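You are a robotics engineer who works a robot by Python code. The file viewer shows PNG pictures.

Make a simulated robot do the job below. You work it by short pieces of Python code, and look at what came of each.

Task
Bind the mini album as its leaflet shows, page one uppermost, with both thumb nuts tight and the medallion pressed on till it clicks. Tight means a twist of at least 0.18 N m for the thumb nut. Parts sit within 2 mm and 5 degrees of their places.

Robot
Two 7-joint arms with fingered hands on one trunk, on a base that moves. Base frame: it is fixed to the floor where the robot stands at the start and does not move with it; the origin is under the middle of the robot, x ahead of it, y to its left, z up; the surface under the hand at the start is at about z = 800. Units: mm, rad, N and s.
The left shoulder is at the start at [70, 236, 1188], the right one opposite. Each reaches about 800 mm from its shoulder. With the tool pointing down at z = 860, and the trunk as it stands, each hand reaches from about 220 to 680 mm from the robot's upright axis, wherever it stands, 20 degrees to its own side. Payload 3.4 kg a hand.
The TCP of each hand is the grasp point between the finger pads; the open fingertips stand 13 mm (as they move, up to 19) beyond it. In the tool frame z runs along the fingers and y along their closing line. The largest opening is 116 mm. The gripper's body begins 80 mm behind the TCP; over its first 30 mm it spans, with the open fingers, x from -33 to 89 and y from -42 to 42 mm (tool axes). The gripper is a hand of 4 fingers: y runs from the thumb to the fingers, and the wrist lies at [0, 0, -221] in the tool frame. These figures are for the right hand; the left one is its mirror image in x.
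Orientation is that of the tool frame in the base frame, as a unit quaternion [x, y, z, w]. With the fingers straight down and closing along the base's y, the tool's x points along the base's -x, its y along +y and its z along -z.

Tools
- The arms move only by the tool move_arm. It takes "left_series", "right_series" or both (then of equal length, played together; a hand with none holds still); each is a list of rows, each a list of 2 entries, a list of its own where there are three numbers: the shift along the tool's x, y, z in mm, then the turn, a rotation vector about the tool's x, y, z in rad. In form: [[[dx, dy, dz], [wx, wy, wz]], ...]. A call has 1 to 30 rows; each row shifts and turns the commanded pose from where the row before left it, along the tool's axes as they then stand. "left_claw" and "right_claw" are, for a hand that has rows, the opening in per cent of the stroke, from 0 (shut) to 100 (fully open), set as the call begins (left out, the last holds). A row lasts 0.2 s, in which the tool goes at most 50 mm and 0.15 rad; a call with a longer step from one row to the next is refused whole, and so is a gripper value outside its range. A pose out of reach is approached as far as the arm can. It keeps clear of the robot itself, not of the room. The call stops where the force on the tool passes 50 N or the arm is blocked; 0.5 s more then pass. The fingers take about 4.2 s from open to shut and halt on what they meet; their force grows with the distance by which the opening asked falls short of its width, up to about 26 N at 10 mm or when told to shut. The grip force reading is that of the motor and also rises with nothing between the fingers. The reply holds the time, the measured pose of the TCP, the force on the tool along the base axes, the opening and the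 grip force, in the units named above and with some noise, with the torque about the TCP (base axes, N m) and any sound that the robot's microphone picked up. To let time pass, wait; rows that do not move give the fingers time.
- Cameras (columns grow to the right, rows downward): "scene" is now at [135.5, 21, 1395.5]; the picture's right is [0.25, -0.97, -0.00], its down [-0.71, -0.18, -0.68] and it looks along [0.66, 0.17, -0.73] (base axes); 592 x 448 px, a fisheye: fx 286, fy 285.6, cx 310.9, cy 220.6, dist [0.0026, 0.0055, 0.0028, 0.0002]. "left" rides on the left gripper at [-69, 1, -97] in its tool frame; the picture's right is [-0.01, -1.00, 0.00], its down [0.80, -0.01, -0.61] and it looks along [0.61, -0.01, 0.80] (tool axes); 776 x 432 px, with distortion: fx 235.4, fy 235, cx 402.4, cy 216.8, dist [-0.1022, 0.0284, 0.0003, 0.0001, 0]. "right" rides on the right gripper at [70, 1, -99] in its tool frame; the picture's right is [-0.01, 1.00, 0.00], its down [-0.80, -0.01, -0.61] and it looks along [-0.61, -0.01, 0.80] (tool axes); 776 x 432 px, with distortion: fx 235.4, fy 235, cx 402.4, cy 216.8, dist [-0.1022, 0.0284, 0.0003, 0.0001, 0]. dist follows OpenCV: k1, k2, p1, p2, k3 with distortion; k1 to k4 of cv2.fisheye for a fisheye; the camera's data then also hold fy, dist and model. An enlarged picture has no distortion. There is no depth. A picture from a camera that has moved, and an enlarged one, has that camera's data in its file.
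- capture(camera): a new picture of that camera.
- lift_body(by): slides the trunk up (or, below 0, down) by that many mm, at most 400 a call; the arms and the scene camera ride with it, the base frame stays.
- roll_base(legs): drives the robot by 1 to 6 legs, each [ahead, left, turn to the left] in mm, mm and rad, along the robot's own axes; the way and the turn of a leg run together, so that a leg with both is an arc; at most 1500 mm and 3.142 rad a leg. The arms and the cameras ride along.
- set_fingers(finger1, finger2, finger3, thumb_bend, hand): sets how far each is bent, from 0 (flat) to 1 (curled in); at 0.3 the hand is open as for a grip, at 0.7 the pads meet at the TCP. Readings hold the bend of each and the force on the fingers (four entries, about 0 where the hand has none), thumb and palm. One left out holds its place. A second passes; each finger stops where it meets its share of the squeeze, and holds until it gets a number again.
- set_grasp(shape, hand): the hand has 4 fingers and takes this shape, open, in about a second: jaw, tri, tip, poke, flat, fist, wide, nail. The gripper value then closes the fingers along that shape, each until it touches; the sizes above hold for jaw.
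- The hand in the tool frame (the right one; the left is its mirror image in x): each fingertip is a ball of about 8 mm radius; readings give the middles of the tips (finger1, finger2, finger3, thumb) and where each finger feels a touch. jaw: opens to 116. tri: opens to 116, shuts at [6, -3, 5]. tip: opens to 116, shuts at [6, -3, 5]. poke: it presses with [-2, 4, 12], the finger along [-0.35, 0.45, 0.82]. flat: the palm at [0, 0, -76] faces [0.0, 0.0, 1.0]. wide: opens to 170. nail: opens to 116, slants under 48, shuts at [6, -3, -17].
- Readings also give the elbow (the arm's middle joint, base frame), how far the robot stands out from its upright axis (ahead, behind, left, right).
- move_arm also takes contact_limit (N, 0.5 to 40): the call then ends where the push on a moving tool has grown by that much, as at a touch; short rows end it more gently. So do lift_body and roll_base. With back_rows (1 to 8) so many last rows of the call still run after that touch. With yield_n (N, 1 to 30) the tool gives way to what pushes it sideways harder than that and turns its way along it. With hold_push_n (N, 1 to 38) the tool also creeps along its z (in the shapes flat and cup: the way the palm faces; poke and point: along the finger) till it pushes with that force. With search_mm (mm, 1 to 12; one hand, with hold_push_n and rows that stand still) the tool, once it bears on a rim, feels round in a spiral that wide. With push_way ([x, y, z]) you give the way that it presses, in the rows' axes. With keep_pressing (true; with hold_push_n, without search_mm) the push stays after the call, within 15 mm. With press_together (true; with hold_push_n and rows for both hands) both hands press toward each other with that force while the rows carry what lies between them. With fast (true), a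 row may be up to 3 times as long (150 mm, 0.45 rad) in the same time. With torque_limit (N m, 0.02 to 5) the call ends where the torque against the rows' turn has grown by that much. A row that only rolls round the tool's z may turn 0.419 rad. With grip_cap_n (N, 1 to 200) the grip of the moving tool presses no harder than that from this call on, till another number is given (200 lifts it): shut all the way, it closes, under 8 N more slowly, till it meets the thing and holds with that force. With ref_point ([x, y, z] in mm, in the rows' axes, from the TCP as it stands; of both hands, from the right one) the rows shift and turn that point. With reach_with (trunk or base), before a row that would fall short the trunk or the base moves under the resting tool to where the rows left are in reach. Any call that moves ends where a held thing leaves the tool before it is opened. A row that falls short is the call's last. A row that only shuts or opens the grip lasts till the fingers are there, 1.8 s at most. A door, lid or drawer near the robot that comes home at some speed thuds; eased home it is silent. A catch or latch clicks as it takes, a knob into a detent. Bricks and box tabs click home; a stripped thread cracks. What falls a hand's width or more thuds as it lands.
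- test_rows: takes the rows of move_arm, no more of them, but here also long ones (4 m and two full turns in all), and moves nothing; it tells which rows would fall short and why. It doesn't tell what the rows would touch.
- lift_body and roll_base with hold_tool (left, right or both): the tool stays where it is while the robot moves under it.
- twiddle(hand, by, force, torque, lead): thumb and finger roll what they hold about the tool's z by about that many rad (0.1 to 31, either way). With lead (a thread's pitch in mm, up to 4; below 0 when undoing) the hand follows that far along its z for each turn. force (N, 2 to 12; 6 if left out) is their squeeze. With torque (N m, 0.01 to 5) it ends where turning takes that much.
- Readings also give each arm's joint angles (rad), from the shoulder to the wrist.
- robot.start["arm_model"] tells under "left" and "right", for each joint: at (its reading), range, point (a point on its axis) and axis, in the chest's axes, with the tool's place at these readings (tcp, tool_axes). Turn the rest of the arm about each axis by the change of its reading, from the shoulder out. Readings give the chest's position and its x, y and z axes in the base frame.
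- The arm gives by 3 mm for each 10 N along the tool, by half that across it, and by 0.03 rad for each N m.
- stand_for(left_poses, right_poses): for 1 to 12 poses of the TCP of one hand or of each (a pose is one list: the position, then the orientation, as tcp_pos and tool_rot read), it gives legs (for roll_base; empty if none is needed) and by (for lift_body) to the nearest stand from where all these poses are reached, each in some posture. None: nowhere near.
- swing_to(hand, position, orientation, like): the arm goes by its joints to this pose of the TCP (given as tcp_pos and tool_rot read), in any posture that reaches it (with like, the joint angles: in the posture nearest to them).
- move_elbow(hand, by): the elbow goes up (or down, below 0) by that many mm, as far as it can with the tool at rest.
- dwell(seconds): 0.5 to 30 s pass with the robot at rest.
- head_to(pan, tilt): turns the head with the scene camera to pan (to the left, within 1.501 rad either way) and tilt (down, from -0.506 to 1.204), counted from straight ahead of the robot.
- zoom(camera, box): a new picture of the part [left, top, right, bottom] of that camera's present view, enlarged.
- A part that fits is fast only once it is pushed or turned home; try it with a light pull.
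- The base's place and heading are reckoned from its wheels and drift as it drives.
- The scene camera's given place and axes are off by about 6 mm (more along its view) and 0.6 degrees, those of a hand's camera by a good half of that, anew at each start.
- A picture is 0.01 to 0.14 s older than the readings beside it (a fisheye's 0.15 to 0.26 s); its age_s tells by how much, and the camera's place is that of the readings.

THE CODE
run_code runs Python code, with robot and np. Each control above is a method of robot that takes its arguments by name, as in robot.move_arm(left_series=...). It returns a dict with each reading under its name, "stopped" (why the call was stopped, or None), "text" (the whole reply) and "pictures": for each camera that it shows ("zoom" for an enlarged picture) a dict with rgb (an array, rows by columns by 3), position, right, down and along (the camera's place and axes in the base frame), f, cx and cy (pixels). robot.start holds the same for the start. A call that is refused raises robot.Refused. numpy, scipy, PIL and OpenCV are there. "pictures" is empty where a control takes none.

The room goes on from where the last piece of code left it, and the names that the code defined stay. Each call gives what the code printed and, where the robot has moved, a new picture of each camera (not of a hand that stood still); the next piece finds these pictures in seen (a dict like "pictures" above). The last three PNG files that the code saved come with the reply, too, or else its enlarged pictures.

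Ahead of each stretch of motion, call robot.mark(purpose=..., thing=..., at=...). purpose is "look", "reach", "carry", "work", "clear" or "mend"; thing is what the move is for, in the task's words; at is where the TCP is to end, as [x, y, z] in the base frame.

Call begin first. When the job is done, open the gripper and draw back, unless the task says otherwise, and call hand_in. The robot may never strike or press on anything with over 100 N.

Request:
begin()

```text
The code runs in /workdir/runs/start0.
time_s: 0.0
left_tcp_pos: [467.2, 258.5, 1039.3]
left_tool_rot: [0.0, 1.0, 0.0, -0.001]
left_force: [-0.2, 0.1, -0.6]
left_torque: [-0.01, -0.03, -0.01]
left_width: 115.7
left_finger_force: 0.1
left_shape: jaw
left_bend: [0.3, 0.3, 0.3, 0.3]
left_finger forces: [0.0, 0.0, 0.0, 0.0, 0.0, 0.0]
left_fingertips: [[-19.3, 65.4, 5.1], [19.2, 65.6, 5.1], [19.4, -66.7, 4.9], [-18.5, -66.0, 4.9]]
left_joint angles: [1.255, 0.927, -0.946, 1.812, -1.677, 1.969, -0.768]
left_elbow: [246.1, 440.0, 1147.4]
right_tcp_pos: [448.6, -494.2, 1068.4]
right_tool_rot: [0.0, 1.0, 0.0, 0.0]
right_force: [0.2, 0.3, 0.8]
right_torque: [0.02, 0.01, -0.04]
right_width: 115.7
right_finger_force: 0.1
right_shape: jaw
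right_bend: [0.3, 0.3, 0.3, 0.3]
right_finger forces: [0.0, 0.0, 0.0, 0.0, 0.0, 0.0]
right_fingertips: [[19.5, 66.4, 4.3], [-18.6, 65.9, 5.2], [-18.8, -66.0, 4.8], [18.7, -65.9, 4.6]]
right_joint angles: [2.131, -0.141, 1.92, 1.468, 0.988, 1.403, 0.391]
right_elbow: [309.8, -223.5, 1324.1]
trunk travel left (down, up): [-695.0, 245.0]
robot x, y, heading: [0.8, 3.3, 0.004]
stands out: [563.0, 263.0, 517.0, 570.0]
chest position: [3.1, -0.2, 1188.1]
chest axes: [[1.0, 0.0, -0.0029], [0.0, 1.0, -0.0001], [0.0029, 0.0001, 1.0]]
head pan, tilt: [0.251, 0.815]
at 0 s; pictures: scene, right, left
```

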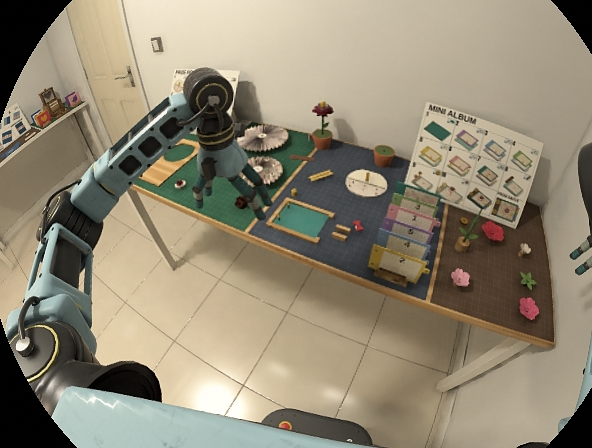

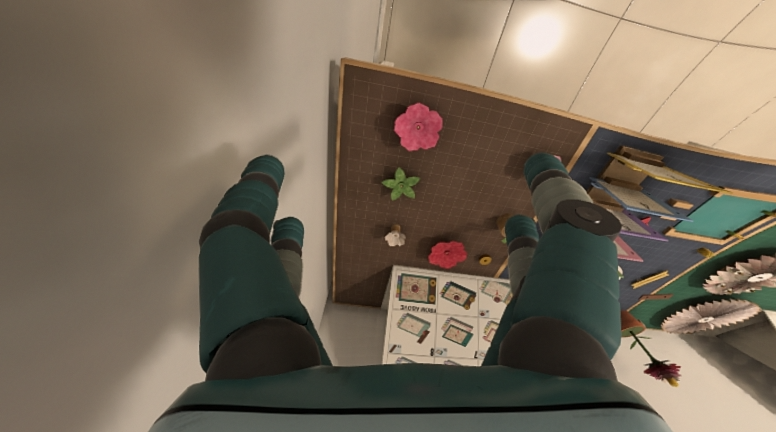

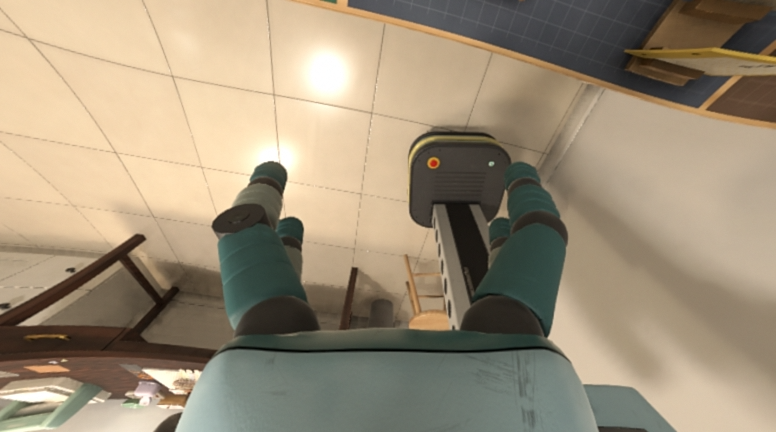

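```python
from PIL import Image
def save(p,name):
    Image.fromarray(p['rgb'] if isinstance(p,dict) else p).save(name)
r=robot.zoom(camera='scene',box=[405,95,550,230]); save(r['pictures']['zoom'],'leaf.png'); print(r['pictures']['zoom']['rgb'].shape)
print({k:v for k,v in r['pictures']['zoom'].items() if k!='rgb'})
r=robot.zoom(camera='scene',box=[255,150,445,295]); save(r['pictures']['zoom'],'parts.png')
print(robot.start.keys()); print(robot.start['arm_model'])
```

```text
(592, 592, 3)
{'position': array([ 135.5,   21. , 1395.5]), 'right': array([ 2.479e-01, -9.688e-01, -6.000e-04]), 'down': array([-0.7067, -0.1804, -0.6841]), 'along': array([ 0.6626,  0.17  , -0.7294]), 'f': 686.9, 'cx': -234.8, 'cy': 498.3, 'age_s': 0.222}
dict_keys(['stopped', 'text', 'time_s', 'left_tcp_pos', 'left_tool_rot', 'left_force', 'left_torque', 'left_width', 'left_finger_force', 'left_shape', 'left_bend', 'left_finger forces', 'left_fingertips', 'left_joint angles', 'left_elbow', 'right_tcp_pos', 'right_tool_rot', 'right_force', 'right_torque', 'right_width', 'right_finger_force', 'right_shape', 'right_bend', 'right_finger forces', 'right_fingertips', 'right_joint angles', 'right_elbow', 'trunk travel left (down, up)', 'robot x, y, heading', 'stands out', 'chest position', 'chest axes', 'head pan, tilt', 'pictures', 'arm_model'])
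{'left': {'at': [1.25542, 0.92764, -0.94649, 1.81095, -1.67709, 1.96838, -0.76829], 'range': [[-1.15192, 2.96706], [-0.40143, 2.56563], [-2.56563, 2.56563], [0.03491, 2.51327], [-2.86234, 2.86234], [-2.00713, 2.00713], [-3.00197, 3.00197]], 'point': [[66.5, 169.0, 0.3], [66.5, 235.9, 0.3], [113.3, 301.6, -14.8], [245.5, 440.8, -39.9], [328.8, 395.4, -4.7], [460.7, 258.6, 75.8], [460.9, 258.6, 20.8]], 'axis': [[0.0, -1.0, -0.0001], [0.3074, -0.0001, 0.9516], [-0.5707, -0.8002, 0.1843], [0.1956, -0.3505, -0.9159], [-0.6389, 0.663, -0.3902], [0.7191, 0.6949, 0.0035], [-0.0048, -0.0001, 1.0]], 'slides': [False, False, False, False, False, False, False], 'tcp': [461.7, 258.6, -145.6], 'tool_axes': [[-1.0, 0.0, -0.0048], [0.0, 1.0, 0.0001], [0.0048, 0.0001, -1.0]]}, 'right': {'at': [2.13052, -0.14085, 1.91969, 1.46852, 0.98716, 1.40412, 0.39148], 'range': [[-1.15192, 2.96706], [-0.40143, 2.56563], [-2.56563, 2.56563], [0.03491, 2.51327], [-2.86234, 2.86234], [-2.00713, 2.00713], [-3.00197, 3.00197]], 'point': [[66.5, -169.3, 0.3], [66.5, -236.2, 0.3], [135.2, -224.7, 43.6], [304.0, -224.5, 138.4], [363.7, -306.3, 138.2], [441.7, -494.4, 104.4], [442.0, -494.4, 49.4]], 'axis': [[0.0, -1.0, -0.0001], [0.5334, 0.0001, -0.8459], [0.8375, 0.1403, 0.5281], [0.4607, 0.3386, -0.8204], [0.3779, -0.9112, -0.1639], [0.924, 0.3824, 0.0049], [0.0053, -0.0001, -1.0]], 'slides': [False, False, False, False, False, False, False], 'tcp': [442.9, -494.4, -117.0], 'tool_axes': [[-1.0, -0.0009, -0.0053], [-0.0009, 1.0, -0.0001], [0.0053, -0.0001, -1.0]]}}
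at 0 s; pictures: leaf.png, parts.png
```

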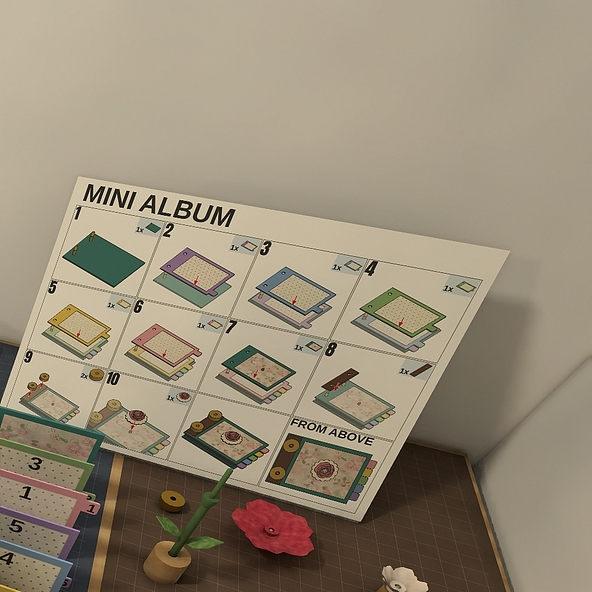

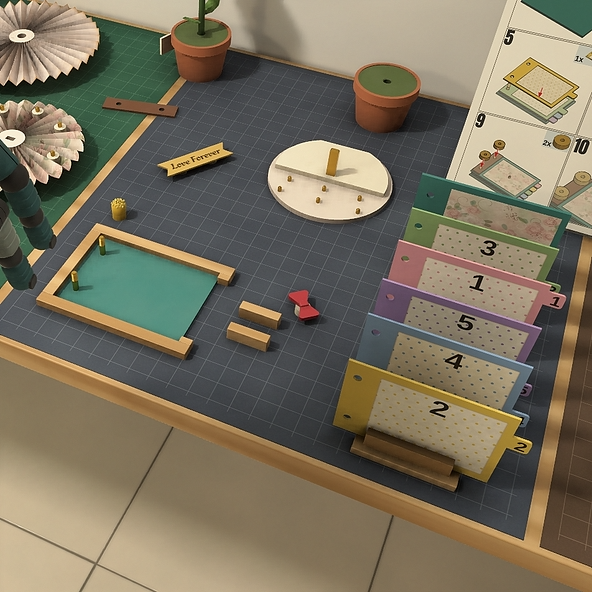

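```python
def Z(box,name,cam='scene'):
    r=robot.zoom(camera=cam,box=box); p=r['pictures']['zoom']; save(p,name); return p
a=Z([415,105,485,175],'a.png'); b=Z([475,120,545,190],'b.png'); c=Z([408,160,478,230],'c.png')
```

```text
at 0 s; pictures: a.png, b.png, c.png
```

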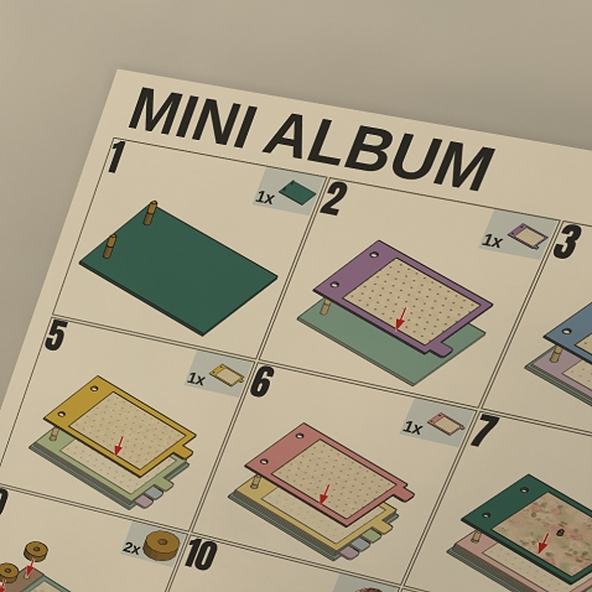

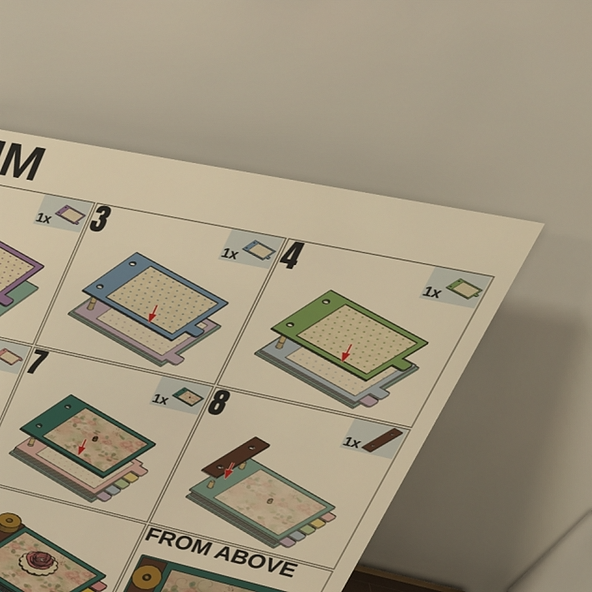

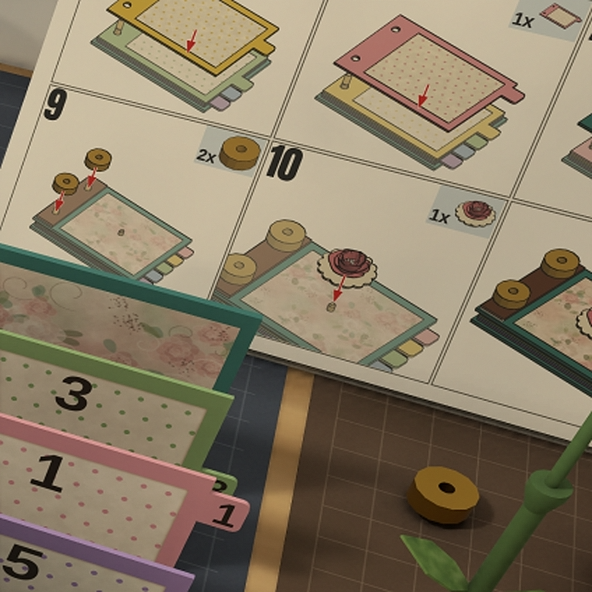

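```python
a=Z([465,175,525,235],'a.png'); b=Z([140,110,320,240],'b.png'); c=Z([425,195,565,335],'c.png')
```

```text
at 0 s; pictures: a.png, b.png, c.png
```

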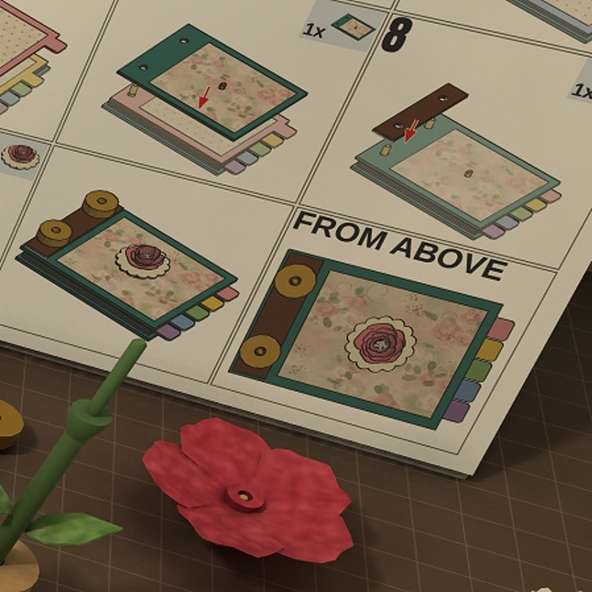

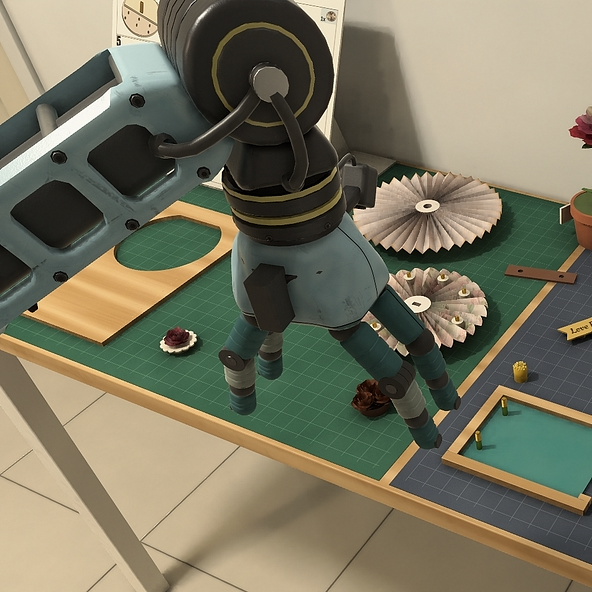

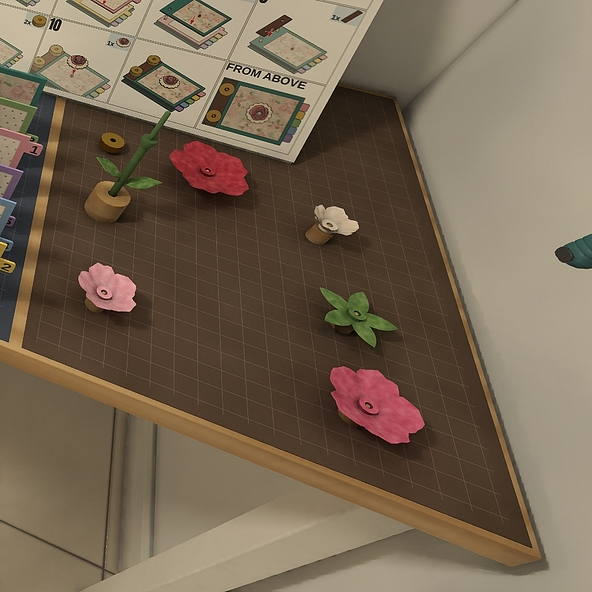

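```python
import cv2
from scipy.spatial.transform import Rotation as Rot
def ray(p,u,v):
    model=p.get('model'); 
    if 'dist' in p and p['dist'] is not None and np.any(np.array(p['dist'])!=0):
        K=np.array([[p['f'],0,p['cx']],[0,p.get('fy',p['f']),p['cy']],[0,0,1.]])
        pt=np.array([[[u,v]]],float)
        if model and 'fish' in str(model):
            x,y=cv2.fisheye.undistortPoints(pt,K,np.array(p['dist'],float))[0,0]
        else:
            x,y=cv2.undistortPointsIter(pt,K,np.array(p['dist'],float),None,None,(3,100,1e-9))[0,0]
    else:
        x=(u-p['cx'])/p['f']; y=(v-p['cy'])/p.get('fy',p['f'])
    d=np.array(p['along'])+x*np.array(p['right'])+y*np.array(p['down'])
    return np.array(p['position'],float), d/np.linalg.norm(d)
def onz(p,u,v,z):
    o,d=ray(p,u,v); return o+d*(z-o[2])/d[2]
def proj(p,X):
    X=np.atleast_2d(np.array(X,float))-np.array(p['position'])
    c=np.stack([X@np.array(p['right']),X@np.array(p['down']),X@np.array(p['along'])],1)
    K=np.array([[p['f'],0,p['cx']],[0,p.get('fy',p['f']),p['cy']],[0,0,1.]])
    if 'dist' in p and p['dist'] is not None and np.any(np.array(p['dist'])!=0):
        if 'fish' in str(p.get('model')):
            return cv2.fisheye.projectPoints(c[None],np.zeros(3),np.zeros(3),K,np.array(p['dist'],float))[0][0]
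        return cv2.projectPoints(c,np.zeros(3),np.zeros(3),K,np.array(p['dist'],float))[0][:,0]
    return np.stack([c[:,0]/c[:,2]*K[0,0]+K[0,2],c[:,1]/c[:,2]*K[1,1]+K[1,2]],1)
def tri(obs):
    A=np.zeros((3,3)); b=np.zeros(3); rs=[]
    for p,u,v in obs:
        o,d=ray(p,u,v); M=np.eye(3)-np.outer(d,d); A+=M; b+=M@o; rs.append((o,M))
    X=np.linalg.solve(A,b)
    return X,[round(float(np.linalg.norm(M@(X-o))),1) for o,M in rs]
np.set_printoptions(precision=2,suppress=True)
S0=robot.start['pictures']
for k in S0: print(k,{a:b for a,b in S0[k].items() if a!='rgb'})
for n,uv in dict(nut=(464,221),med=(181,185),strip=(299,157),post1=(279,219),post2=(285,207),tabR=(555,344),tabL=(128,181),rack=(397,278)).items():
    print(n,onz(S0['scene'],*uv,800))
a=Z([570,120,776,330],'a.png','right'); b=Z([600,0,776,130],'b.png','left'); c=Z([420,200,540,320],'c.png','right')
```

```text
scene {'position': array([ 135.5,   21. , 1395.5]), 'right': array([ 0.25, -0.97, -0.  ]), 'down': array([-0.71, -0.18, -0.68]), 'along': array([ 0.66,  0.17, -0.73]), 'f': 286.0, 'cx': 310.9, 'cy': 220.6, 'fy': 285.6, 'dist': array([0.  , 0.01, 0.  , 0.  ]), 'model': 'fisheye', 'age_s': 0.222}
right {'position': array([ 379.6, -492.7, 1166.8]), 'right': array([0.01, 1.  , 0.  ]), 'down': array([ 0.8 , -0.01,  0.61]), 'along': array([ 0.61, -0.01, -0.8 ]), 'f': 235.4, 'cx': 402.4, 'cy': 216.8, 'fy': 235.0, 'dist': array([-0.1 ,  0.03,  0.  ,  0.  ,  0.  ]), 'model': 'radial', 'age_s': 0.046}
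left {'position': array([ 536. ,  258.2, 1136.3]), 'right': array([ 0.01, -1.  , -0.  ]), 'down': array([-0.79, -0.01,  0.61]), 'along': array([-0.61, -0.01, -0.79]), 'f': 235.4, 'cx': 402.4, 'cy': 216.8, 'fy': 235.0, 'dist': array([-0.1 ,  0.03,  0.  ,  0.  ,  0.  ]), 'model': 'radial', 'age_s': 0.02}
nut [ 794.14 -308.17  800.  ]
med [730.18 646.91 800.  ]
strip [977.55 282.13 800.  ]
post1 [659.86 250.44 800.  ]
post2 [711.5  248.94 800.  ]
tabR [ 405.44 -567.8   800.  ]
tabL [705.7  910.49 800.  ]
rack [539.25 -96.87 800.  ]
at 0 s; pictures: a.png, b.png, c.png
```

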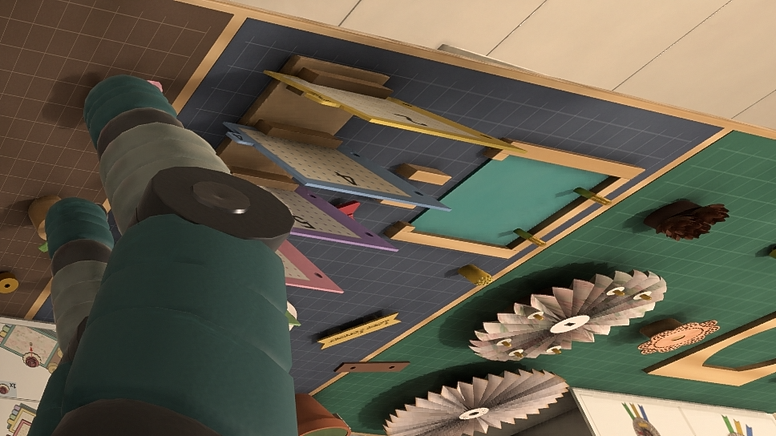

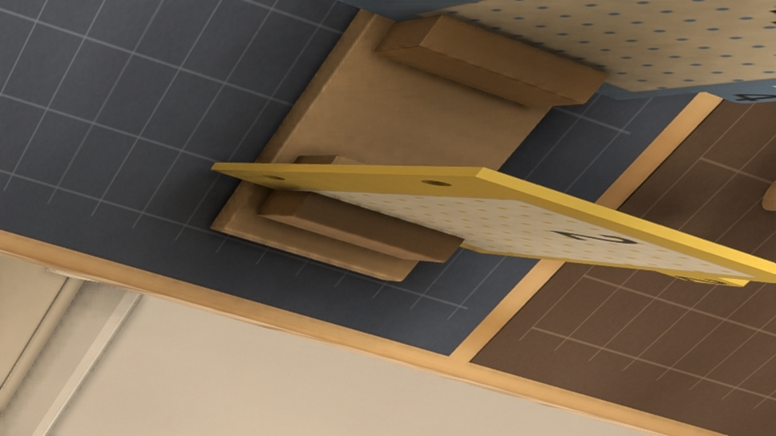

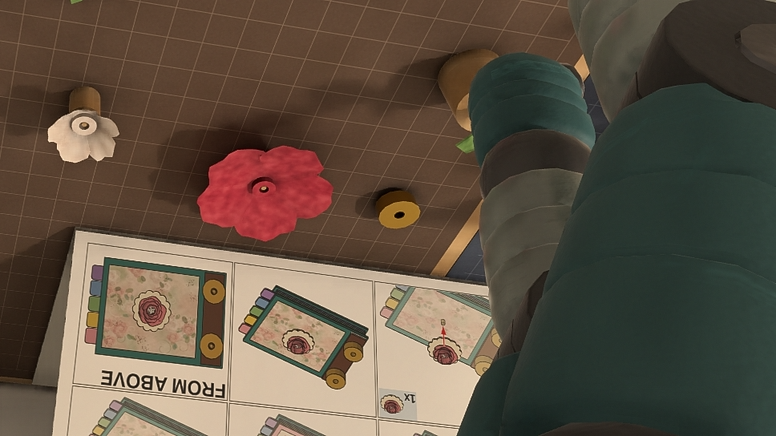

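```python
a=Z([125,130,205,210],'a.png'); b=Z([225,115,305,195],'b.png'); c=Z([690,240,776,340],'c.png','right')
```

```text
at 0 s; pictures: a.png, b.png, c.png
```

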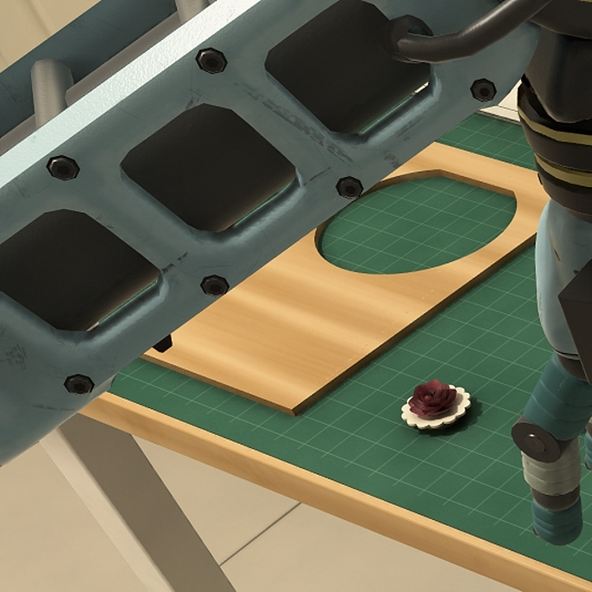

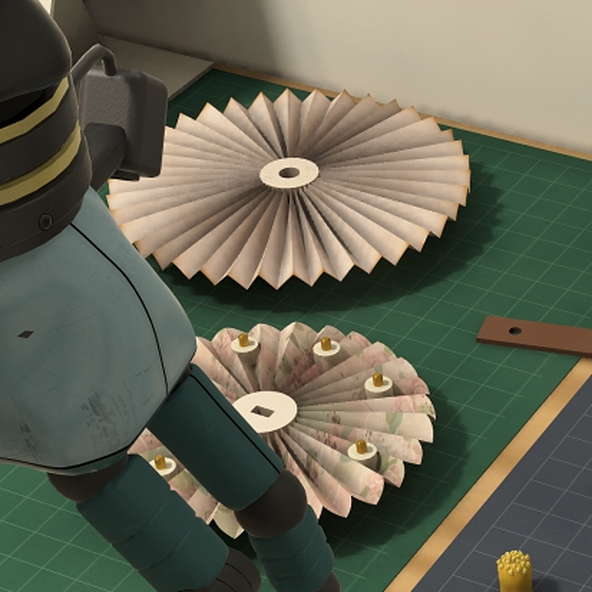

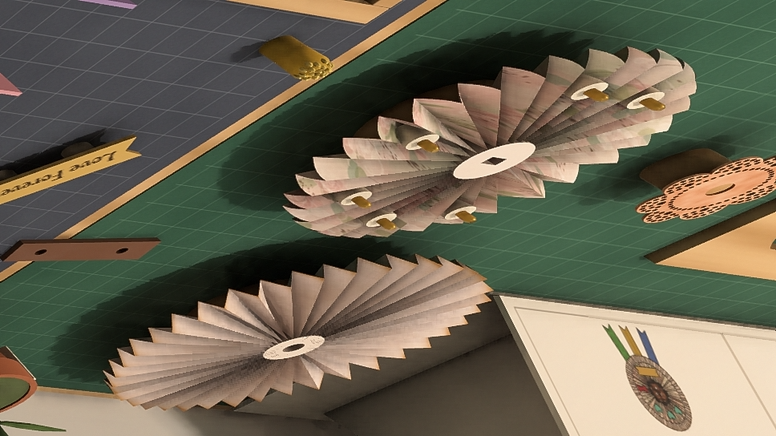

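```python
J1=Z([262,180,342,260],'a.png'); J2=Z([675,170,745,260],'b.png','right'); K1=Z([355,180,455,290],'c.png')
for p in (J1,J2,K1): print({k:v for k,v in p.items() if k!='rgb'})
```

```text
{'position': array([ 135.5,   21. , 1395.5]), 'right': array([ 0.25, -0.97, -0.  ]), 'down': array([-0.71, -0.18, -0.68]), 'along': array([ 0.66,  0.17, -0.73]), 'f': 2079.2, 'cx': 362.3, 'cy': 300.5, 'age_s': 0.222}
{'position': array([ 379.6, -492.7, 1166.8]), 'right': array([0.01, 1.  , 0.  ]), 'down': array([ 0.8 , -0.01,  0.61]), 'along': array([ 0.61, -0.01, -0.8 ]), 'f': 1033.9, 'cx': -1086.5, 'cy': 227.2, 'age_s': 0.046}
{'position': array([ 135.5,   21. , 1395.5]), 'right': array([ 0.25, -0.97, -0.  ]), 'down': array([-0.71, -0.18, -0.68]), 'along': array([ 0.66,  0.17, -0.73]), 'f': 1383.2, 'cx': -201.2, 'cy': 216.0, 'age_s': 0.222}
at 0 s; pictures: a.png, b.png, c.png
```

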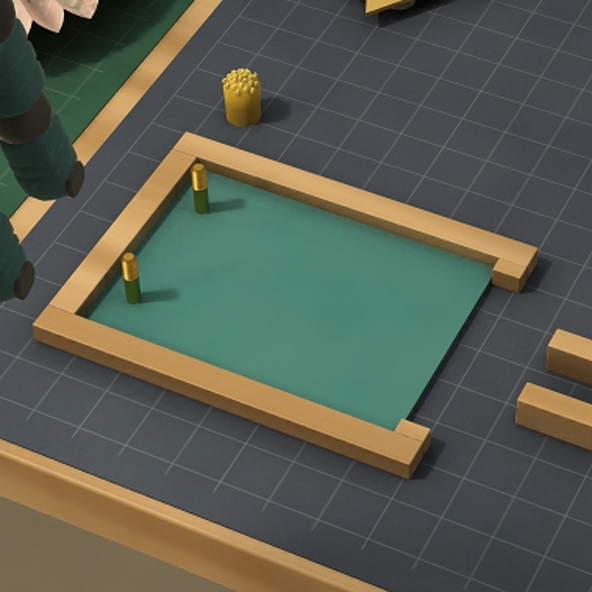

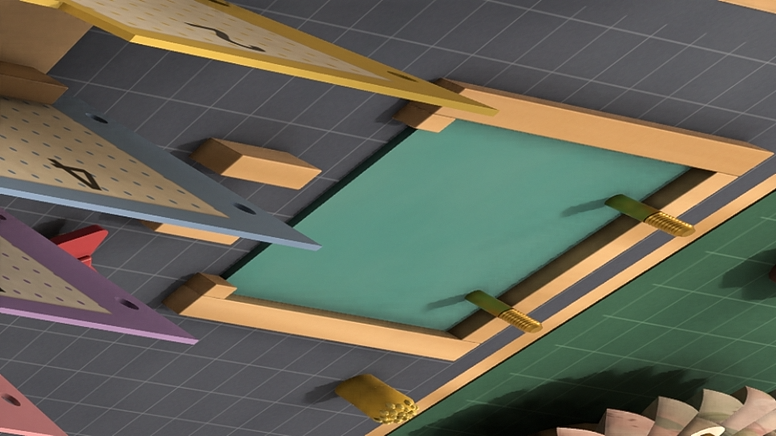

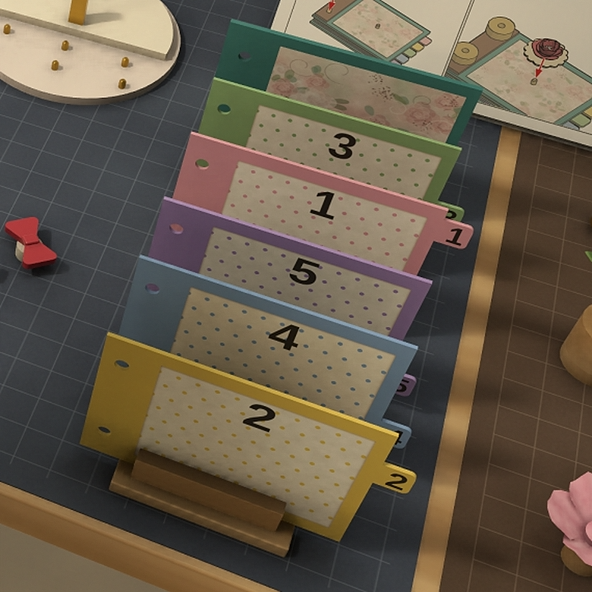

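```python
P={}
P['postN_tip']=tri([(J1,129,256),(J2,691,230)])
P['postN_base']=tri([(J1,133,300),(J2,612,201)])
P['postF_tip']=tri([(J1,198.5,166),(J2,538,327)])
P['postF_base']=tri([(J1,201.5,210),(J2,472,296)])
P['rail_NL_top']=tri([(J1,33,325),(J2,774,153)])
P['rail_FL_top']=tri([(J1,186,132),(J2,457,360)])
P['rail_FR_top']=tri([(J1,537,249),(J2,182,314)])
P['rail_NR_top']=tri([(J1,409,463),(J2,468,92)])
P['blue_TL']=tri([(K1,140,256),(J2,320,247)])
P['yel_TL']=tri([(K1,107,333),(J2,498,112)])
P['pur_TL']=tri([(K1,164,198),(J2,198,342)])
P['blue_hole']=tri([(K1,153,288),(J2,245,209)])
for k,v in P.items(): print(k,v)
zt=P['blue_TL'][0][2]
for n,(a,b) in dict(yel=((107,333),(396,434)),blue=((140,256),(417,347)),pur=((164,198),(432,281)),pink=((191,133),(447,207)),grn=((214,78),(461,148)),cov=((231,20),(482,86))).items():
    A=onz(K1,*a,zt);B=onz(K1,*b,zt); print(n,A,B,np.linalg.norm(A-B),np.degrees(np.arctan2(*(A-B)[[0,1]])))
L1=Z([600,0,776,130],'b.png','left');R1=Z([570,120,776,330],'a.png','right')
```

```text
postN_tip (array([649.86, 245.16, 826.91]), [2.0, 2.0])
postN_base (array([651.5 , 246.07, 802.09]), [0.8, 0.8])
postF_tip (array([705.26, 234.87, 826.06]), [1.9, 1.9])
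postF_base (array([706.58, 235.31, 801.72]), [0.8, 0.8])
rail_NL_top (array([623.05, 276.16, 808.83]), [1.4, 1.4])
rail_FL_top (array([742.86, 253.16, 808.09]), [1.2, 1.2])
rail_FR_top (array([711.4 ,  97.55, 808.16]), [1.4, 1.4])
rail_NR_top (array([591.97, 121.01, 810.12]), [1.4, 1.4])
blue_TL (array([598.37, -28.07, 899.61]), [1.9, 1.9])
yel_TL (array([546.58, -17.54, 900.25]), [2.2, 2.2])
pur_TL (array([641.19, -36.37, 899.26]), [1.4, 1.4])
blue_hole (array([595.26, -37.64, 882.38]), [1.8, 1.8])
yel [549.93 -17.49 899.61] [ 525.27 -142.85  899.61] 127.75750598299585 11.13254646126354
blue [600.94 -28.1  899.61] [ 576.46 -153.82  899.61] 128.07794801880354 11.014736351884643
pur [642.81 -36.42 899.61] [ 619.05 -162.54  899.61] 128.3445593197395 10.664565224045212
pink [693.89 -46.61 899.61] [ 671.14 -172.39  899.61] 127.8187385994795 10.249973988435896
grn [741.01 -56.09 899.61] [ 716.86 -182.    899.61] 128.20313000208782 10.858630344964926
cov [794.07 -62.99 899.61] [ 770.05 -196.29  899.61] 135.44367657125173 10.21512247485314
at 0 s; pictures: b.png, a.png
```

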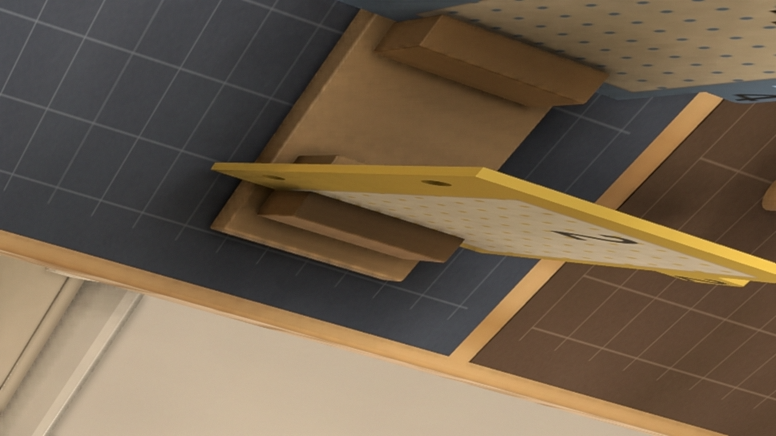

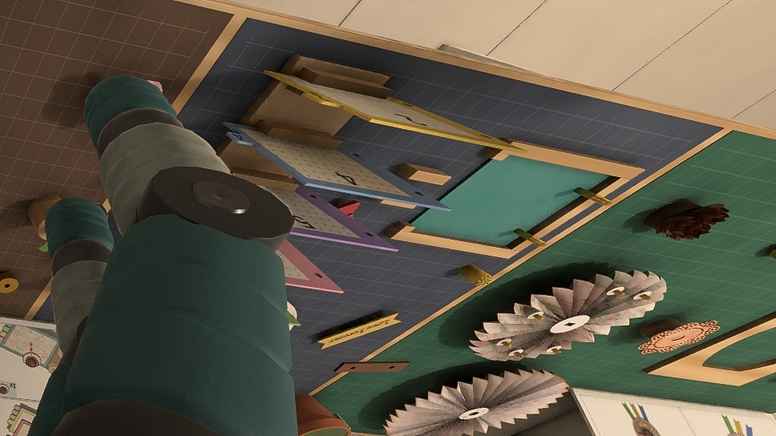

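```python
print('yel BL',tri([(K1,80,442),(L1,212,168)]),'TL',tri([(K1,107,333),(L1,481,174)]),'holes',tri([(K1,122,364),(L1,436,183)]),tri([(K1,104,430),(L1,274,177)]))
print('base front',onz(S0['left'],455,135,200),onz(S0['left'],455,203,250))
AM=robot.start['arm_model']
def fk(h,q,chest=np.array([3,0,1188.]),CA=np.eye(3)):
    m=AM[h]; R=np.eye(3); t=np.zeros(3); pts=[]
    for i in range(7):
        p=np.array(m['point'][i]); Ri=Rot.from_rotvec(np.array(m['axis'][i])/np.linalg.norm(m['axis'][i])*(q[i]-m['at'][i])).as_matrix()
        pts.append(R@p+t)
        t=R@(p-Ri@p)+t; R=R@Ri
    return CA@(R@np.array(m['tcp'])+t)+chest, CA@R@np.array(m['tool_axes']).T, [CA@p+chest for p in pts]
from scipy.optimize import least_squares
def ik(h,pos,R,q0,chest=np.array([3,0,1188.]),CA=np.eye(3),w=0.5):
    rg=np.array(AM[h]['range']); mid=rg.mean(1); half=(rg[:,1]-rg[:,0])/2
    def f(q):
        p,Rq,_=fk(h,q,chest,CA)
        return np.r_[p-pos,300*Rot.from_matrix(Rq@R.T).as_rotvec(),w*(q-q0),2*((q-mid)/half)**5]
    s=least_squares(f,np.clip(q0,rg[:,0]+1e-3,rg[:,1]-1e-3),bounds=(rg[:,0],rg[:,1]))
    return s.x,np.linalg.norm(s.fun[:6]),np.min(np.minimum(s.x-rg[:,0],rg[:,1]-s.x))
def RX(x,z):
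    x=np.array(x,float);z=np.array(z,float);z/=np.linalg.norm(z);x-=z*(x@z);x/=np.linalg.norm(x);return np.stack([x,np.cross(z,x),z],1)
Rd=RX([0,-1,0],[0,0,-1])
qL=np.array(AM['left']['at']);qR=np.array(AM['right']['at'])
for lift in (0,80):
  ch=np.array([3,0,1188.+lift]); print('lift',lift)
  for n,h,p,R in [('yel','right',[353,-182,888],Rd),('yelup','right',[353,-182,1000],Rd),('cov','right',[601,-182,888],Rd),('jig','left',[430,170,825],Rd)]:
    q,e,m=ik(h,np.array(p,float),R,qL if h=='left' else qR,ch); print(n,q,round(e,1),round(m,2),fk(h,q,ch)[2][3])
  for yaw in (0,-30,-50):
    for tilt in (0,20,35):
        Rp=Rot.from_euler('z',yaw,degrees=True)*Rot.from_euler('y',tilt,degrees=True)
        u,v,n=Rp.apply([0,-1,0]),Rp.apply([0,0,1]),Rp.apply([-1,0,0])
        c=np.array([440,0,950.])
        pr=c+36*u+34*v; pl=c-28*u
        q1,e1,m1=ik('right',pr,RX(u,-v),qR,ch); q2,e2,m2=ik('left',pl,RX(u,-n),qL,ch)
        print(yaw,tilt,'R',q1,round(e1,1),round(m1,2),'L',q2,round(e2,1),round(m2,2),fk('left',q2,ch)[2][3])
```

```text
yel BL (array([544.9 , -14.49, 810.73]), [6.0, 6.0]) TL (array([542.75, -14.32, 900.59]), [5.7, 5.7]) holes (array([541.04, -23.9 , 882.43]), [6.1, 6.1]) (array([542.38, -23.99, 828.  ]), [6.0, 6.0])
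base front [236.32  45.14 200.  ] [-59.24  13.36 250.  ]
lift 0
yel [ 2.2  -0.4   2.57  2.12  1.33  0.96 -1.31] 123.6 0.0 [ 291.21 -143.71 1322.1 ]
yelup [ 2.62 -0.4   2.57  2.19  0.95  1.08 -1.07] 124.7 0.0 [ 218.98 -143.72 1399.76]
cov [ 1.83 -0.4   2.56  0.94  0.77  1.09 -0.21] 0.1 0.0 [ 324.76 -143.93 1232.41]
jig [ 1.13  0.82 -1.5   1.85 -1.93  1.42  1.05] 0.0 0.59 [ 258.91  415.89 1102.47]
0 0 R [ 1.61 -0.4   2.57  0.03  0.66  1.83  0.39] 133.2 0.0 L [-0.27  0.14 -0.84  2.05 -1.5  -0.84 -1.83] 0.0 0.46 [ 15.56 253.25 919.17]
0 20 R [ 1.57 -0.4   2.57  0.03  0.73  1.98  0.41] 65.3 0.0 L [ 1.84 -0.   -2.34  2.22 -2.7   1.74  2.52] 0.0 0.16 [ 338.33  214.24 1242.21]
0 35 R [ 1.58 -0.4   2.57  0.19  0.8   2.01  0.33] 29.0 0.0 L [ 1.77  0.25 -2.12  2.25 -2.58  1.58  2.21] 0.0 0.27 [ 337.95  280.26 1228.44]
-30 0 R [ 1.6  -0.4   2.57  0.03  0.68  1.85  0.92] 147.4 0.0 L [ 0.14  0.73 -1.01  2.16 -1.07 -0.59 -1.58] 0.0 0.35 [115.43 401.04 973.22]
-30 20 R [ 1.55 -0.39  1.81  0.03  1.59  1.95  0.9 ] 98.5 0.0 L [-0.49 -0.4  -0.28  2.32 -2.86  0.88 -0.79] 4.9 0.0 [-23.19 121.62 955.95]
-30 35 R [ 1.73 -0.4   2.57  0.55  1.01  1.9   0.59] 63.3 0.0 L [ 1.39  0.79 -1.81  2.33 -2.86  1.05  1.41] 5.6 0.0 [ 276.61  411.56 1144.81]
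-50 0 R [ 1.6  -0.4   2.57  0.03  0.69  1.85  1.27] 154.8 0.0 L [ 0.19  0.82 -0.88  2.05 -1.7  -0.09 -0.79] 0.0 0.46 [126.97 420.32 992.53]
-50 20 R [ 1.55 -0.38  1.8   0.03  1.66  1.9   1.23] 124.3 0.0 L [-0.07  0.36 -0.37  2.21 -2.4   0.82 -0.39] 0.0 0.3 [ 78.44 322.55 927.43]
-50 35 R [ 1.86 -0.4   2.57  0.89  1.14  1.79  0.64] 91.9 0.0 L [ 0.44  0.72 -0.79  2.23 -2.46  0.95  0.21] 0.0 0.29 [180.76 401.63 999.1 ]
lift 80
yel [ 1.89 -0.4   2.57  1.92  1.52  0.9  -1.34] 117.9 0.0 [ 321.72 -143.7  1327.  ]
yelup [ 2.33 -0.4   2.57  2.17  1.23  0.98 -1.26] 124.4 0.0 [ 272.59 -143.71 1428.97]
cov [ 1.55 -0.4   2.34  0.76  0.97  1.06 -0.2 ] 0.1 0.01 [ 329.41 -149.78 1243.9 ]
jig [ 0.94  0.73 -1.48  1.68 -2.08  1.3   0.99] 0.0 0.71 [ 251.1   398.1  1140.42]
0 0 R [ 1.42 -0.4   2.57  0.03  0.59  1.65  0.39] 128.7 0.0 L [-0.24  0.15 -0.84  1.78 -1.71 -0.86 -1.49] 0.0 0.56 [ 22.81 256.62 998.06]
0 20 R [ 1.4  -0.4   2.57  0.03  0.66  1.83  0.39] 59.0 0.0 L [-0.75 -0.4  -0.33  2.02 -2.86  0.03 -0.77] 60.7 0.0 [ -78.61  120.44 1067.37]
0 35 R [ 1.36 -0.38  1.82  0.03  1.47  1.96  0.37] 10.7 0.0 L [ 1.61  0.15 -2.28  2.09 -2.75  1.54  2.33] 0.0 0.12 [ 343.74  255.42 1261.11]
-30 0 R [ 1.41 -0.4   2.57  0.03  0.6   1.67  0.91] 142.5 0.0 L [-0.16  0.48 -0.74  1.89 -1.76 -0.31 -1.14] 0.0 0.62 [  50.82  344.25 1016.21]
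-30 20 R [ 1.38 -0.38  1.76  0.03  1.58  1.79  0.85] 91.9 0.0 L [-0.47 -0.18 -0.28  2.11 -2.76  0.6  -0.71] 0.1 0.1 [ -26.34  180.29 1016.58]
-30 35 R [ 1.58 -0.4   2.57  0.55  0.99  1.74  0.54] 52.5 0.0 L [-0.4  -0.34 -0.18  2.16 -2.86  0.98 -0.75] 30.3 0.0 [  -4.54  140.69 1021.13]
-50 0 R [ 1.41 -0.4   2.57  0.03  0.62  1.67  1.26] 149.7 0.0 L [ 0.51  0.82 -1.38  1.78 -1.94 -0.45 -0.44] 0.0 0.73 [ 175.19  416.81 1090.15]
-50 20 R [ 1.37 -0.36  1.76  0.03  1.64  1.74  1.17] 117.5 0.0 L [-0.15  0.35 -0.4   2.01 -2.26  0.62 -0.66] 0.0 0.51 [  58.17  318.24 1006.13]
-50 35 R [ 1.68 -0.4   2.57  0.86  1.16  1.63  0.59] 80.2 0.0 L [ 0.12  0.53 -0.63  2.07 -2.53  0.85 -0.11] 0.0 0.33 [ 123.08  360.36 1028.97]
at 0 s; pictures: none, as the robot has not moved
```

```python
qN=np.array([1.13,0.82,-1.5,1.85,-1.93,1.42,0])
for lift in (0,80):
  ch=np.array([3,0,1188.+lift]); print('lift',lift)
  for n,h,p,R in [('yel','right',[353,-182,888],Rd),('yelup','right',[353,-182,1000],Rd),('cov','right',[601,-182,888],Rd),('covup','right',[601,-182,1000],Rd),('purup','right',[450,-182,960],Rd)]:
    q,e,m=ik(h,np.array(p,float),R,qN,ch); print(n,q,round(e,1),round(m,2),fk(h,q,ch)[2][3])
  for yaw in (0,-25,-45):
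    for tilt in (0,20):
        Rp=Rot.from_euler('z',yaw,degrees=True)*Rot.from_euler('y',tilt,degrees=True)
        u,v,n=Rp.apply([0,-1,0]),Rp.apply([0,0,1]),Rp.apply([-1,0,0])
        c=np.array([440,0,950.])
        pr=c+36*u+34*v; pl=c-28*u
        q1,e1,m1=ik('right',pr,RX(u,-v),qN,ch); q2,e2,m2=ik('left',pl,RX(u,-n),np.array([.5,.7,-1,1.9,-2,.5,0]),ch)
        print(yaw,tilt,'R',q1,round(e1,1),round(m1,2),'L',q2,round(e2,1),round(m2,2),fk('left',q2,ch)[2][3])
```

```text
lift 0
yel [ 1.36  1.04 -1.64  2.26 -1.81  1.45  1.24] 0.0 0.25 [ 229.11 -457.24 1152.52]
yelup [ 1.82  1.05 -1.71  2.3  -1.43  1.55  1.23] 0.0 0.22 [ 226.19 -459.26 1224.48]
cov [ 1.43  0.4  -1.59  0.95 -1.63  1.44  0.55] 0.0 0.57 [ 330.24 -315.59 1151.85]
covup [ 1.71  0.41 -1.72  0.99 -1.41  1.56  0.56] 0.0 0.45 [ 329.34 -320.42 1220.02]
purup [ 1.66  0.86 -1.7   1.89 -1.53  1.5   1.02] 0.0 0.51 [ 268.14 -425.83 1202.36]
0 0 R [ 1.75  0.41 -1.72  1.72 -1.42  1.47  1.29] 0.0 0.53 L [-0.19  0.21 -0.91  2.05 -1.45 -0.94 -1.82] 0.0 0.46 [ 35.7  269.66 917.46]
0 20 R [ 1.75  0.23 -1.84  1.26 -1.04  1.61  0.97] 0.0 0.4 L [-0.87 -0.4  -0.43  2.26 -2.86  0.14 -0.83] 83.9 0.0 [-101.95  118.1  1008.39]
-25 0 R [ 1.76  0.41 -1.72  1.77 -1.41  1.46  1.77] 0.0 0.54 L [-0.53 -0.11 -0.36  2.17 -2.37  0.24 -1.03] 0.0 0.29 [-43.45 196.38 940.67]
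-25 20 R [ 1.69  0.41 -1.72  1.48 -1.1   1.51  1.47] 0.0 0.5 L [-0.56 -0.4  -0.3   2.32 -2.86  0.77 -0.79] 18.6 0.0 [-37.7  121.25 962.46]
-45 0 R [ 1.77  0.4  -1.73  1.8  -1.4   1.45  2.16] 0.0 0.56 L [-0.14  0.53 -0.53  2.09 -2.03  0.15 -0.74] 0.0 0.42 [ 61.11 361.34 943.69]
-45 20 R [ 1.62  0.53 -1.64  1.66 -1.19  1.42  1.88] 0.0 0.59 L [-0.14  0.28 -0.37  2.25 -2.56  0.83 -0.34] 0.0 0.26 [ 59.96 301.54 921.39]
lift 80
yel [ 1.1   0.98 -1.61  2.14 -2.03  1.35  1.21] 0.0 0.38 [ 225.47 -447.74 1187.42]
yelup [ 1.48  1.05 -1.65  2.29 -1.71  1.48  1.25] 0.0 0.23 [ 229.72 -459.12 1252.51]
cov [ 1.26  0.3  -1.53  0.76 -1.74  1.32  0.47] 0.0 0.68 [ 326.94 -290.03 1188.02]
covup [ 1.51  0.41 -1.63  0.98 -1.57  1.47  0.57] 0.0 0.53 [ 330.8  -320.11 1251.01]
purup [ 1.39  0.85 -1.63  1.85 -1.74  1.42  1.02] 0.0 0.58 [ 268.7  -422.07 1231.05]
0 0 R [ 1.51  0.4  -1.69  1.69 -1.64  1.43  1.3 ] 0.0 0.57 L [-0.22  0.17 -0.87  1.78 -1.68 -0.89 -1.49] 0.0 0.58 [ 28.91 261.82 997.52]
0 20 R [ 1.53  0.22 -1.78  1.22 -1.24  1.55  0.96] 0.0 0.45 L [-0.75 -0.4  -0.33  2.02 -2.86  0.03 -0.77] 60.7 0.0 [ -78.61  120.44 1067.37]
-25 0 R [ 1.51  0.41 -1.69  1.75 -1.65  1.44  1.79] 0.0 0.57 L [-0.26  0.36 -0.67  1.89 -1.78 -0.31 -1.23] 0.0 0.62 [  25.59  315.33 1008.68]
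-25 20 R [ 1.46  0.4  -1.67  1.44 -1.3   1.46  1.44] 0.0 0.55 L [-0.54 -0.28 -0.29  2.12 -2.86  0.54 -0.71] 0.1 0.0 [ -39.02  151.88 1029.96]
-45 0 R [ 1.5   0.4  -1.69  1.78 -1.66  1.44  2.17] 0.0 0.57 L [ 0.26  0.76 -1.12  1.82 -1.93 -0.37 -0.6 ] 0.0 0.69 [ 137.05  405.64 1062.72]
-45 20 R [ 1.39  0.51 -1.58  1.62 -1.4   1.37  1.85] 0.0 0.63 L [-0.22  0.26 -0.37  2.05 -2.42  0.62 -0.59] 0.0 0.44 [  37.57  295.83 1001.79]
at 0 s; pictures: none, as the robot has not moved
```

```python
ST={'r':robot.start}
def upd(r,show=True,hs=('left','right')):
    ST['r']=r
    if show:
        print('t',r['time_s'],'stopped:',r['stopped'])
        for h in hs:
            print(' ',h,np.array(r[h+'_tcp_pos']),'F',np.array(r[h+'_force']),'w',r[h+'_width'],'grip',r[h+'_finger_force'],'ff',r[h+'_finger forces'],'q',np.array(r[h+'_joint angles']))
        ex={k:v for k,v in r.items() if k not in robot.start}
        if ex: print('  extra',ex)
    return r
def pose(h):
    r=ST['r']; return np.array(r[h+'_tcp_pos'],float),Rot.from_quat(r[h+'_tool_rot']).as_matrix()
robot.mark(purpose='reach',thing='page 5',at=[625,-135,990])
r=upd(robot.roll_base(legs=[[205,148,-0.203]])); print(r['text'])
r=upd(robot.head_to(pan=0.0,tilt=0.95),False)
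```

```text
t 1.7 stopped: None
  left [ 729.4  289.5 1038.5] F [-0.9 -0.7  0. ] w 115.7 grip 0.0 ff [0.1, 0.0, 0.0, 0.0, 0.0, 0.0] q [ 1.25  0.93 -0.94  1.82 -1.67  1.97 -0.76]
  right [ 559.4 -444.6 1069.3] F [ 0.  -0.6  0.7] w 115.7 grip 0.1 ff [0.0, 0.0, 0.0, 0.0, 0.0, 0.0] q [ 2.13 -0.14  1.92  1.48  0.99  1.4   0.39]
time_s: 1.7
left_tcp_pos: [729.4, 289.5, 1038.5]
left_tool_rot: [0.1, 0.995, -0.001, -0.003]
left_force: [-0.9, -0.7, 0.0]
left_torque: [0.02, 0.0, 0.0]
left_width: 115.7
left_finger_force: 0.0
left_shape: jaw
left_bend: [0.3, 0.3, 0.3, 0.3]
left_finger forces: [0.1, 0.0, 0.0, 0.0, 0.0, 0.0]
left_fingertips: [[-19.3, 65.4, 5.1], [19.2, 65.6, 5.1], [19.4, -66.7, 4.9], [-18.5, -66.0, 4.9]]
left_joint angles: [1.255, 0.93, -0.944, 1.82, -1.672, 1.97, -0.761]
left_elbow: [546.5, 508.3, 1148.6]
right_tcp_pos: [559.4, -444.6, 1069.3]
right_tool_rot: [0.1, 0.995, -0.001, -0.002]
right_force: [0.0, -0.6, 0.7]
right_torque: [0.01, 0.01, 0.02]
right_width: 115.7
right_finger_force: 0.1
right_shape: jaw
right_bend: [0.3, 0.3, 0.3, 0.3]
right_finger forces: [0.0, 0.0, 0.0, 0.0, 0.0, 0.0]
right_fingertips: [[19.5, 66.4, 4.3], [-18.6, 65.9, 5.2], [-18.8, -66.0, 4.8], [18.7, -65.9, 4.6]]
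right_joint angles: [2.135, -0.141, 1.918, 1.475, 0.986, 1.403, 0.386]
right_elbow: [472.8, -156.3, 1325.7]
trunk travel left (down, up): [-695.0, 245.0]
robot x, y, heading: [215.4, 125.7, -0.199]
stands out: [566.0, 263.0, 520.0, 568.0]
chest position: [223.1, 128.6, 1188.4]
chest axes: [[0.9798, -0.1997, -0.0073], [0.1997, 0.9799, -0.0026], [0.0077, 0.0011, 1.0]]
head pan, tilt: [0.251, 0.815]
at 3 s; pictures: scene, right, left
```

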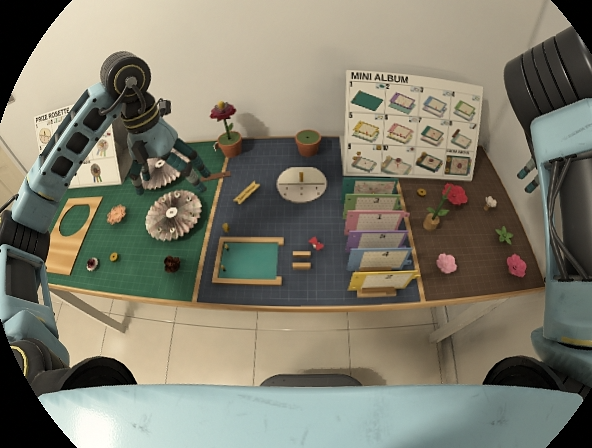

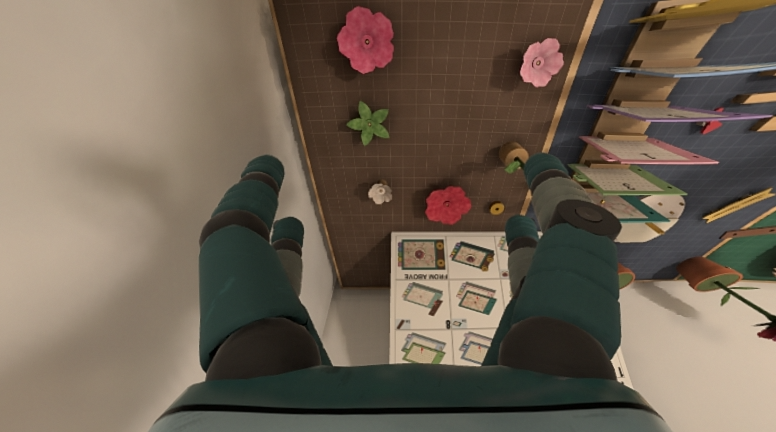

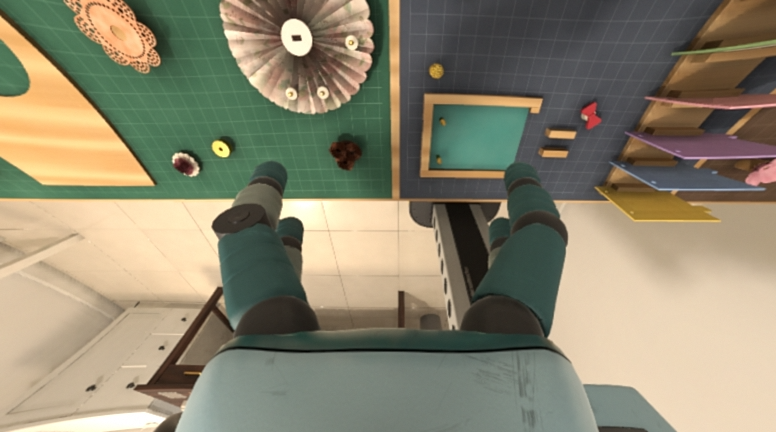

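```python
S1=dict(seen)
K2=Z([335,170,435,300],'a.png'); KR=Z([560,0,776,230],'b.png','right'); KL=Z([585,60,776,230],'c.png','left')
print(ST['r']['text'])
```

```text
time_s: 2.9
left_tcp_pos: [725.9, 287.1, 1038.6]
left_tool_rot: [0.1, 0.995, 0.0, -0.002]
left_force: [0.0, -0.3, 0.2]
left_torque: [-0.02, -0.03, 0.0]
left_width: 115.7
left_finger_force: 0.1
left_shape: jaw
left_bend: [0.3, 0.3, 0.3, 0.3]
left_finger forces: [0.1, 0.0, 0.0, 0.0, 0.0, 0.1]
left_fingertips: [[-19.3, 65.4, 5.1], [19.2, 65.6, 5.1], [19.4, -66.7, 4.9], [-18.5, -66.0, 4.9]]
left_joint angles: [1.255, 0.927, -0.946, 1.81, -1.677, 1.969, -0.768]
left_elbow: [546.3, 511.5, 1145.0]
right_tcp_pos: [556.9, -446.9, 1067.6]
right_tool_rot: [0.1, 0.995, 0.0, -0.001]
right_force: [0.4, 0.3, -0.3]
right_torque: [0.04, 0.02, -0.01]
right_width: 115.7
right_finger_force: 0.1
right_shape: jaw
right_bend: [0.3, 0.3, 0.3, 0.3]
right_finger forces: [0.0, 0.0, 0.1, 0.0, 0.0, 0.0]
right_fingertips: [[19.5, 66.4, 4.3], [-18.6, 65.9, 5.2], [-18.8, -66.0, 4.8], [18.7, -65.9, 4.6]]
right_joint angles: [2.129, -0.14, 1.92, 1.466, 0.986, 1.405, 0.393]
right_elbow: [473.1, -153.3, 1322.8]
trunk travel left (down, up): [-695.0, 245.0]
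robot x, y, heading: [215.4, 125.7, -0.199]
stands out: [564.0, 263.0, 517.0, 570.0]
chest position: [220.2, 126.0, 1188.2]
chest axes: [[0.9799, -0.1997, -0.0033], [0.1997, 0.9799, -0.0002], [0.0033, -0.0005, 1.0]]
head pan, tilt: [0.0, 0.948]
at 3 s; pictures: a.png, b.png, c.png
```

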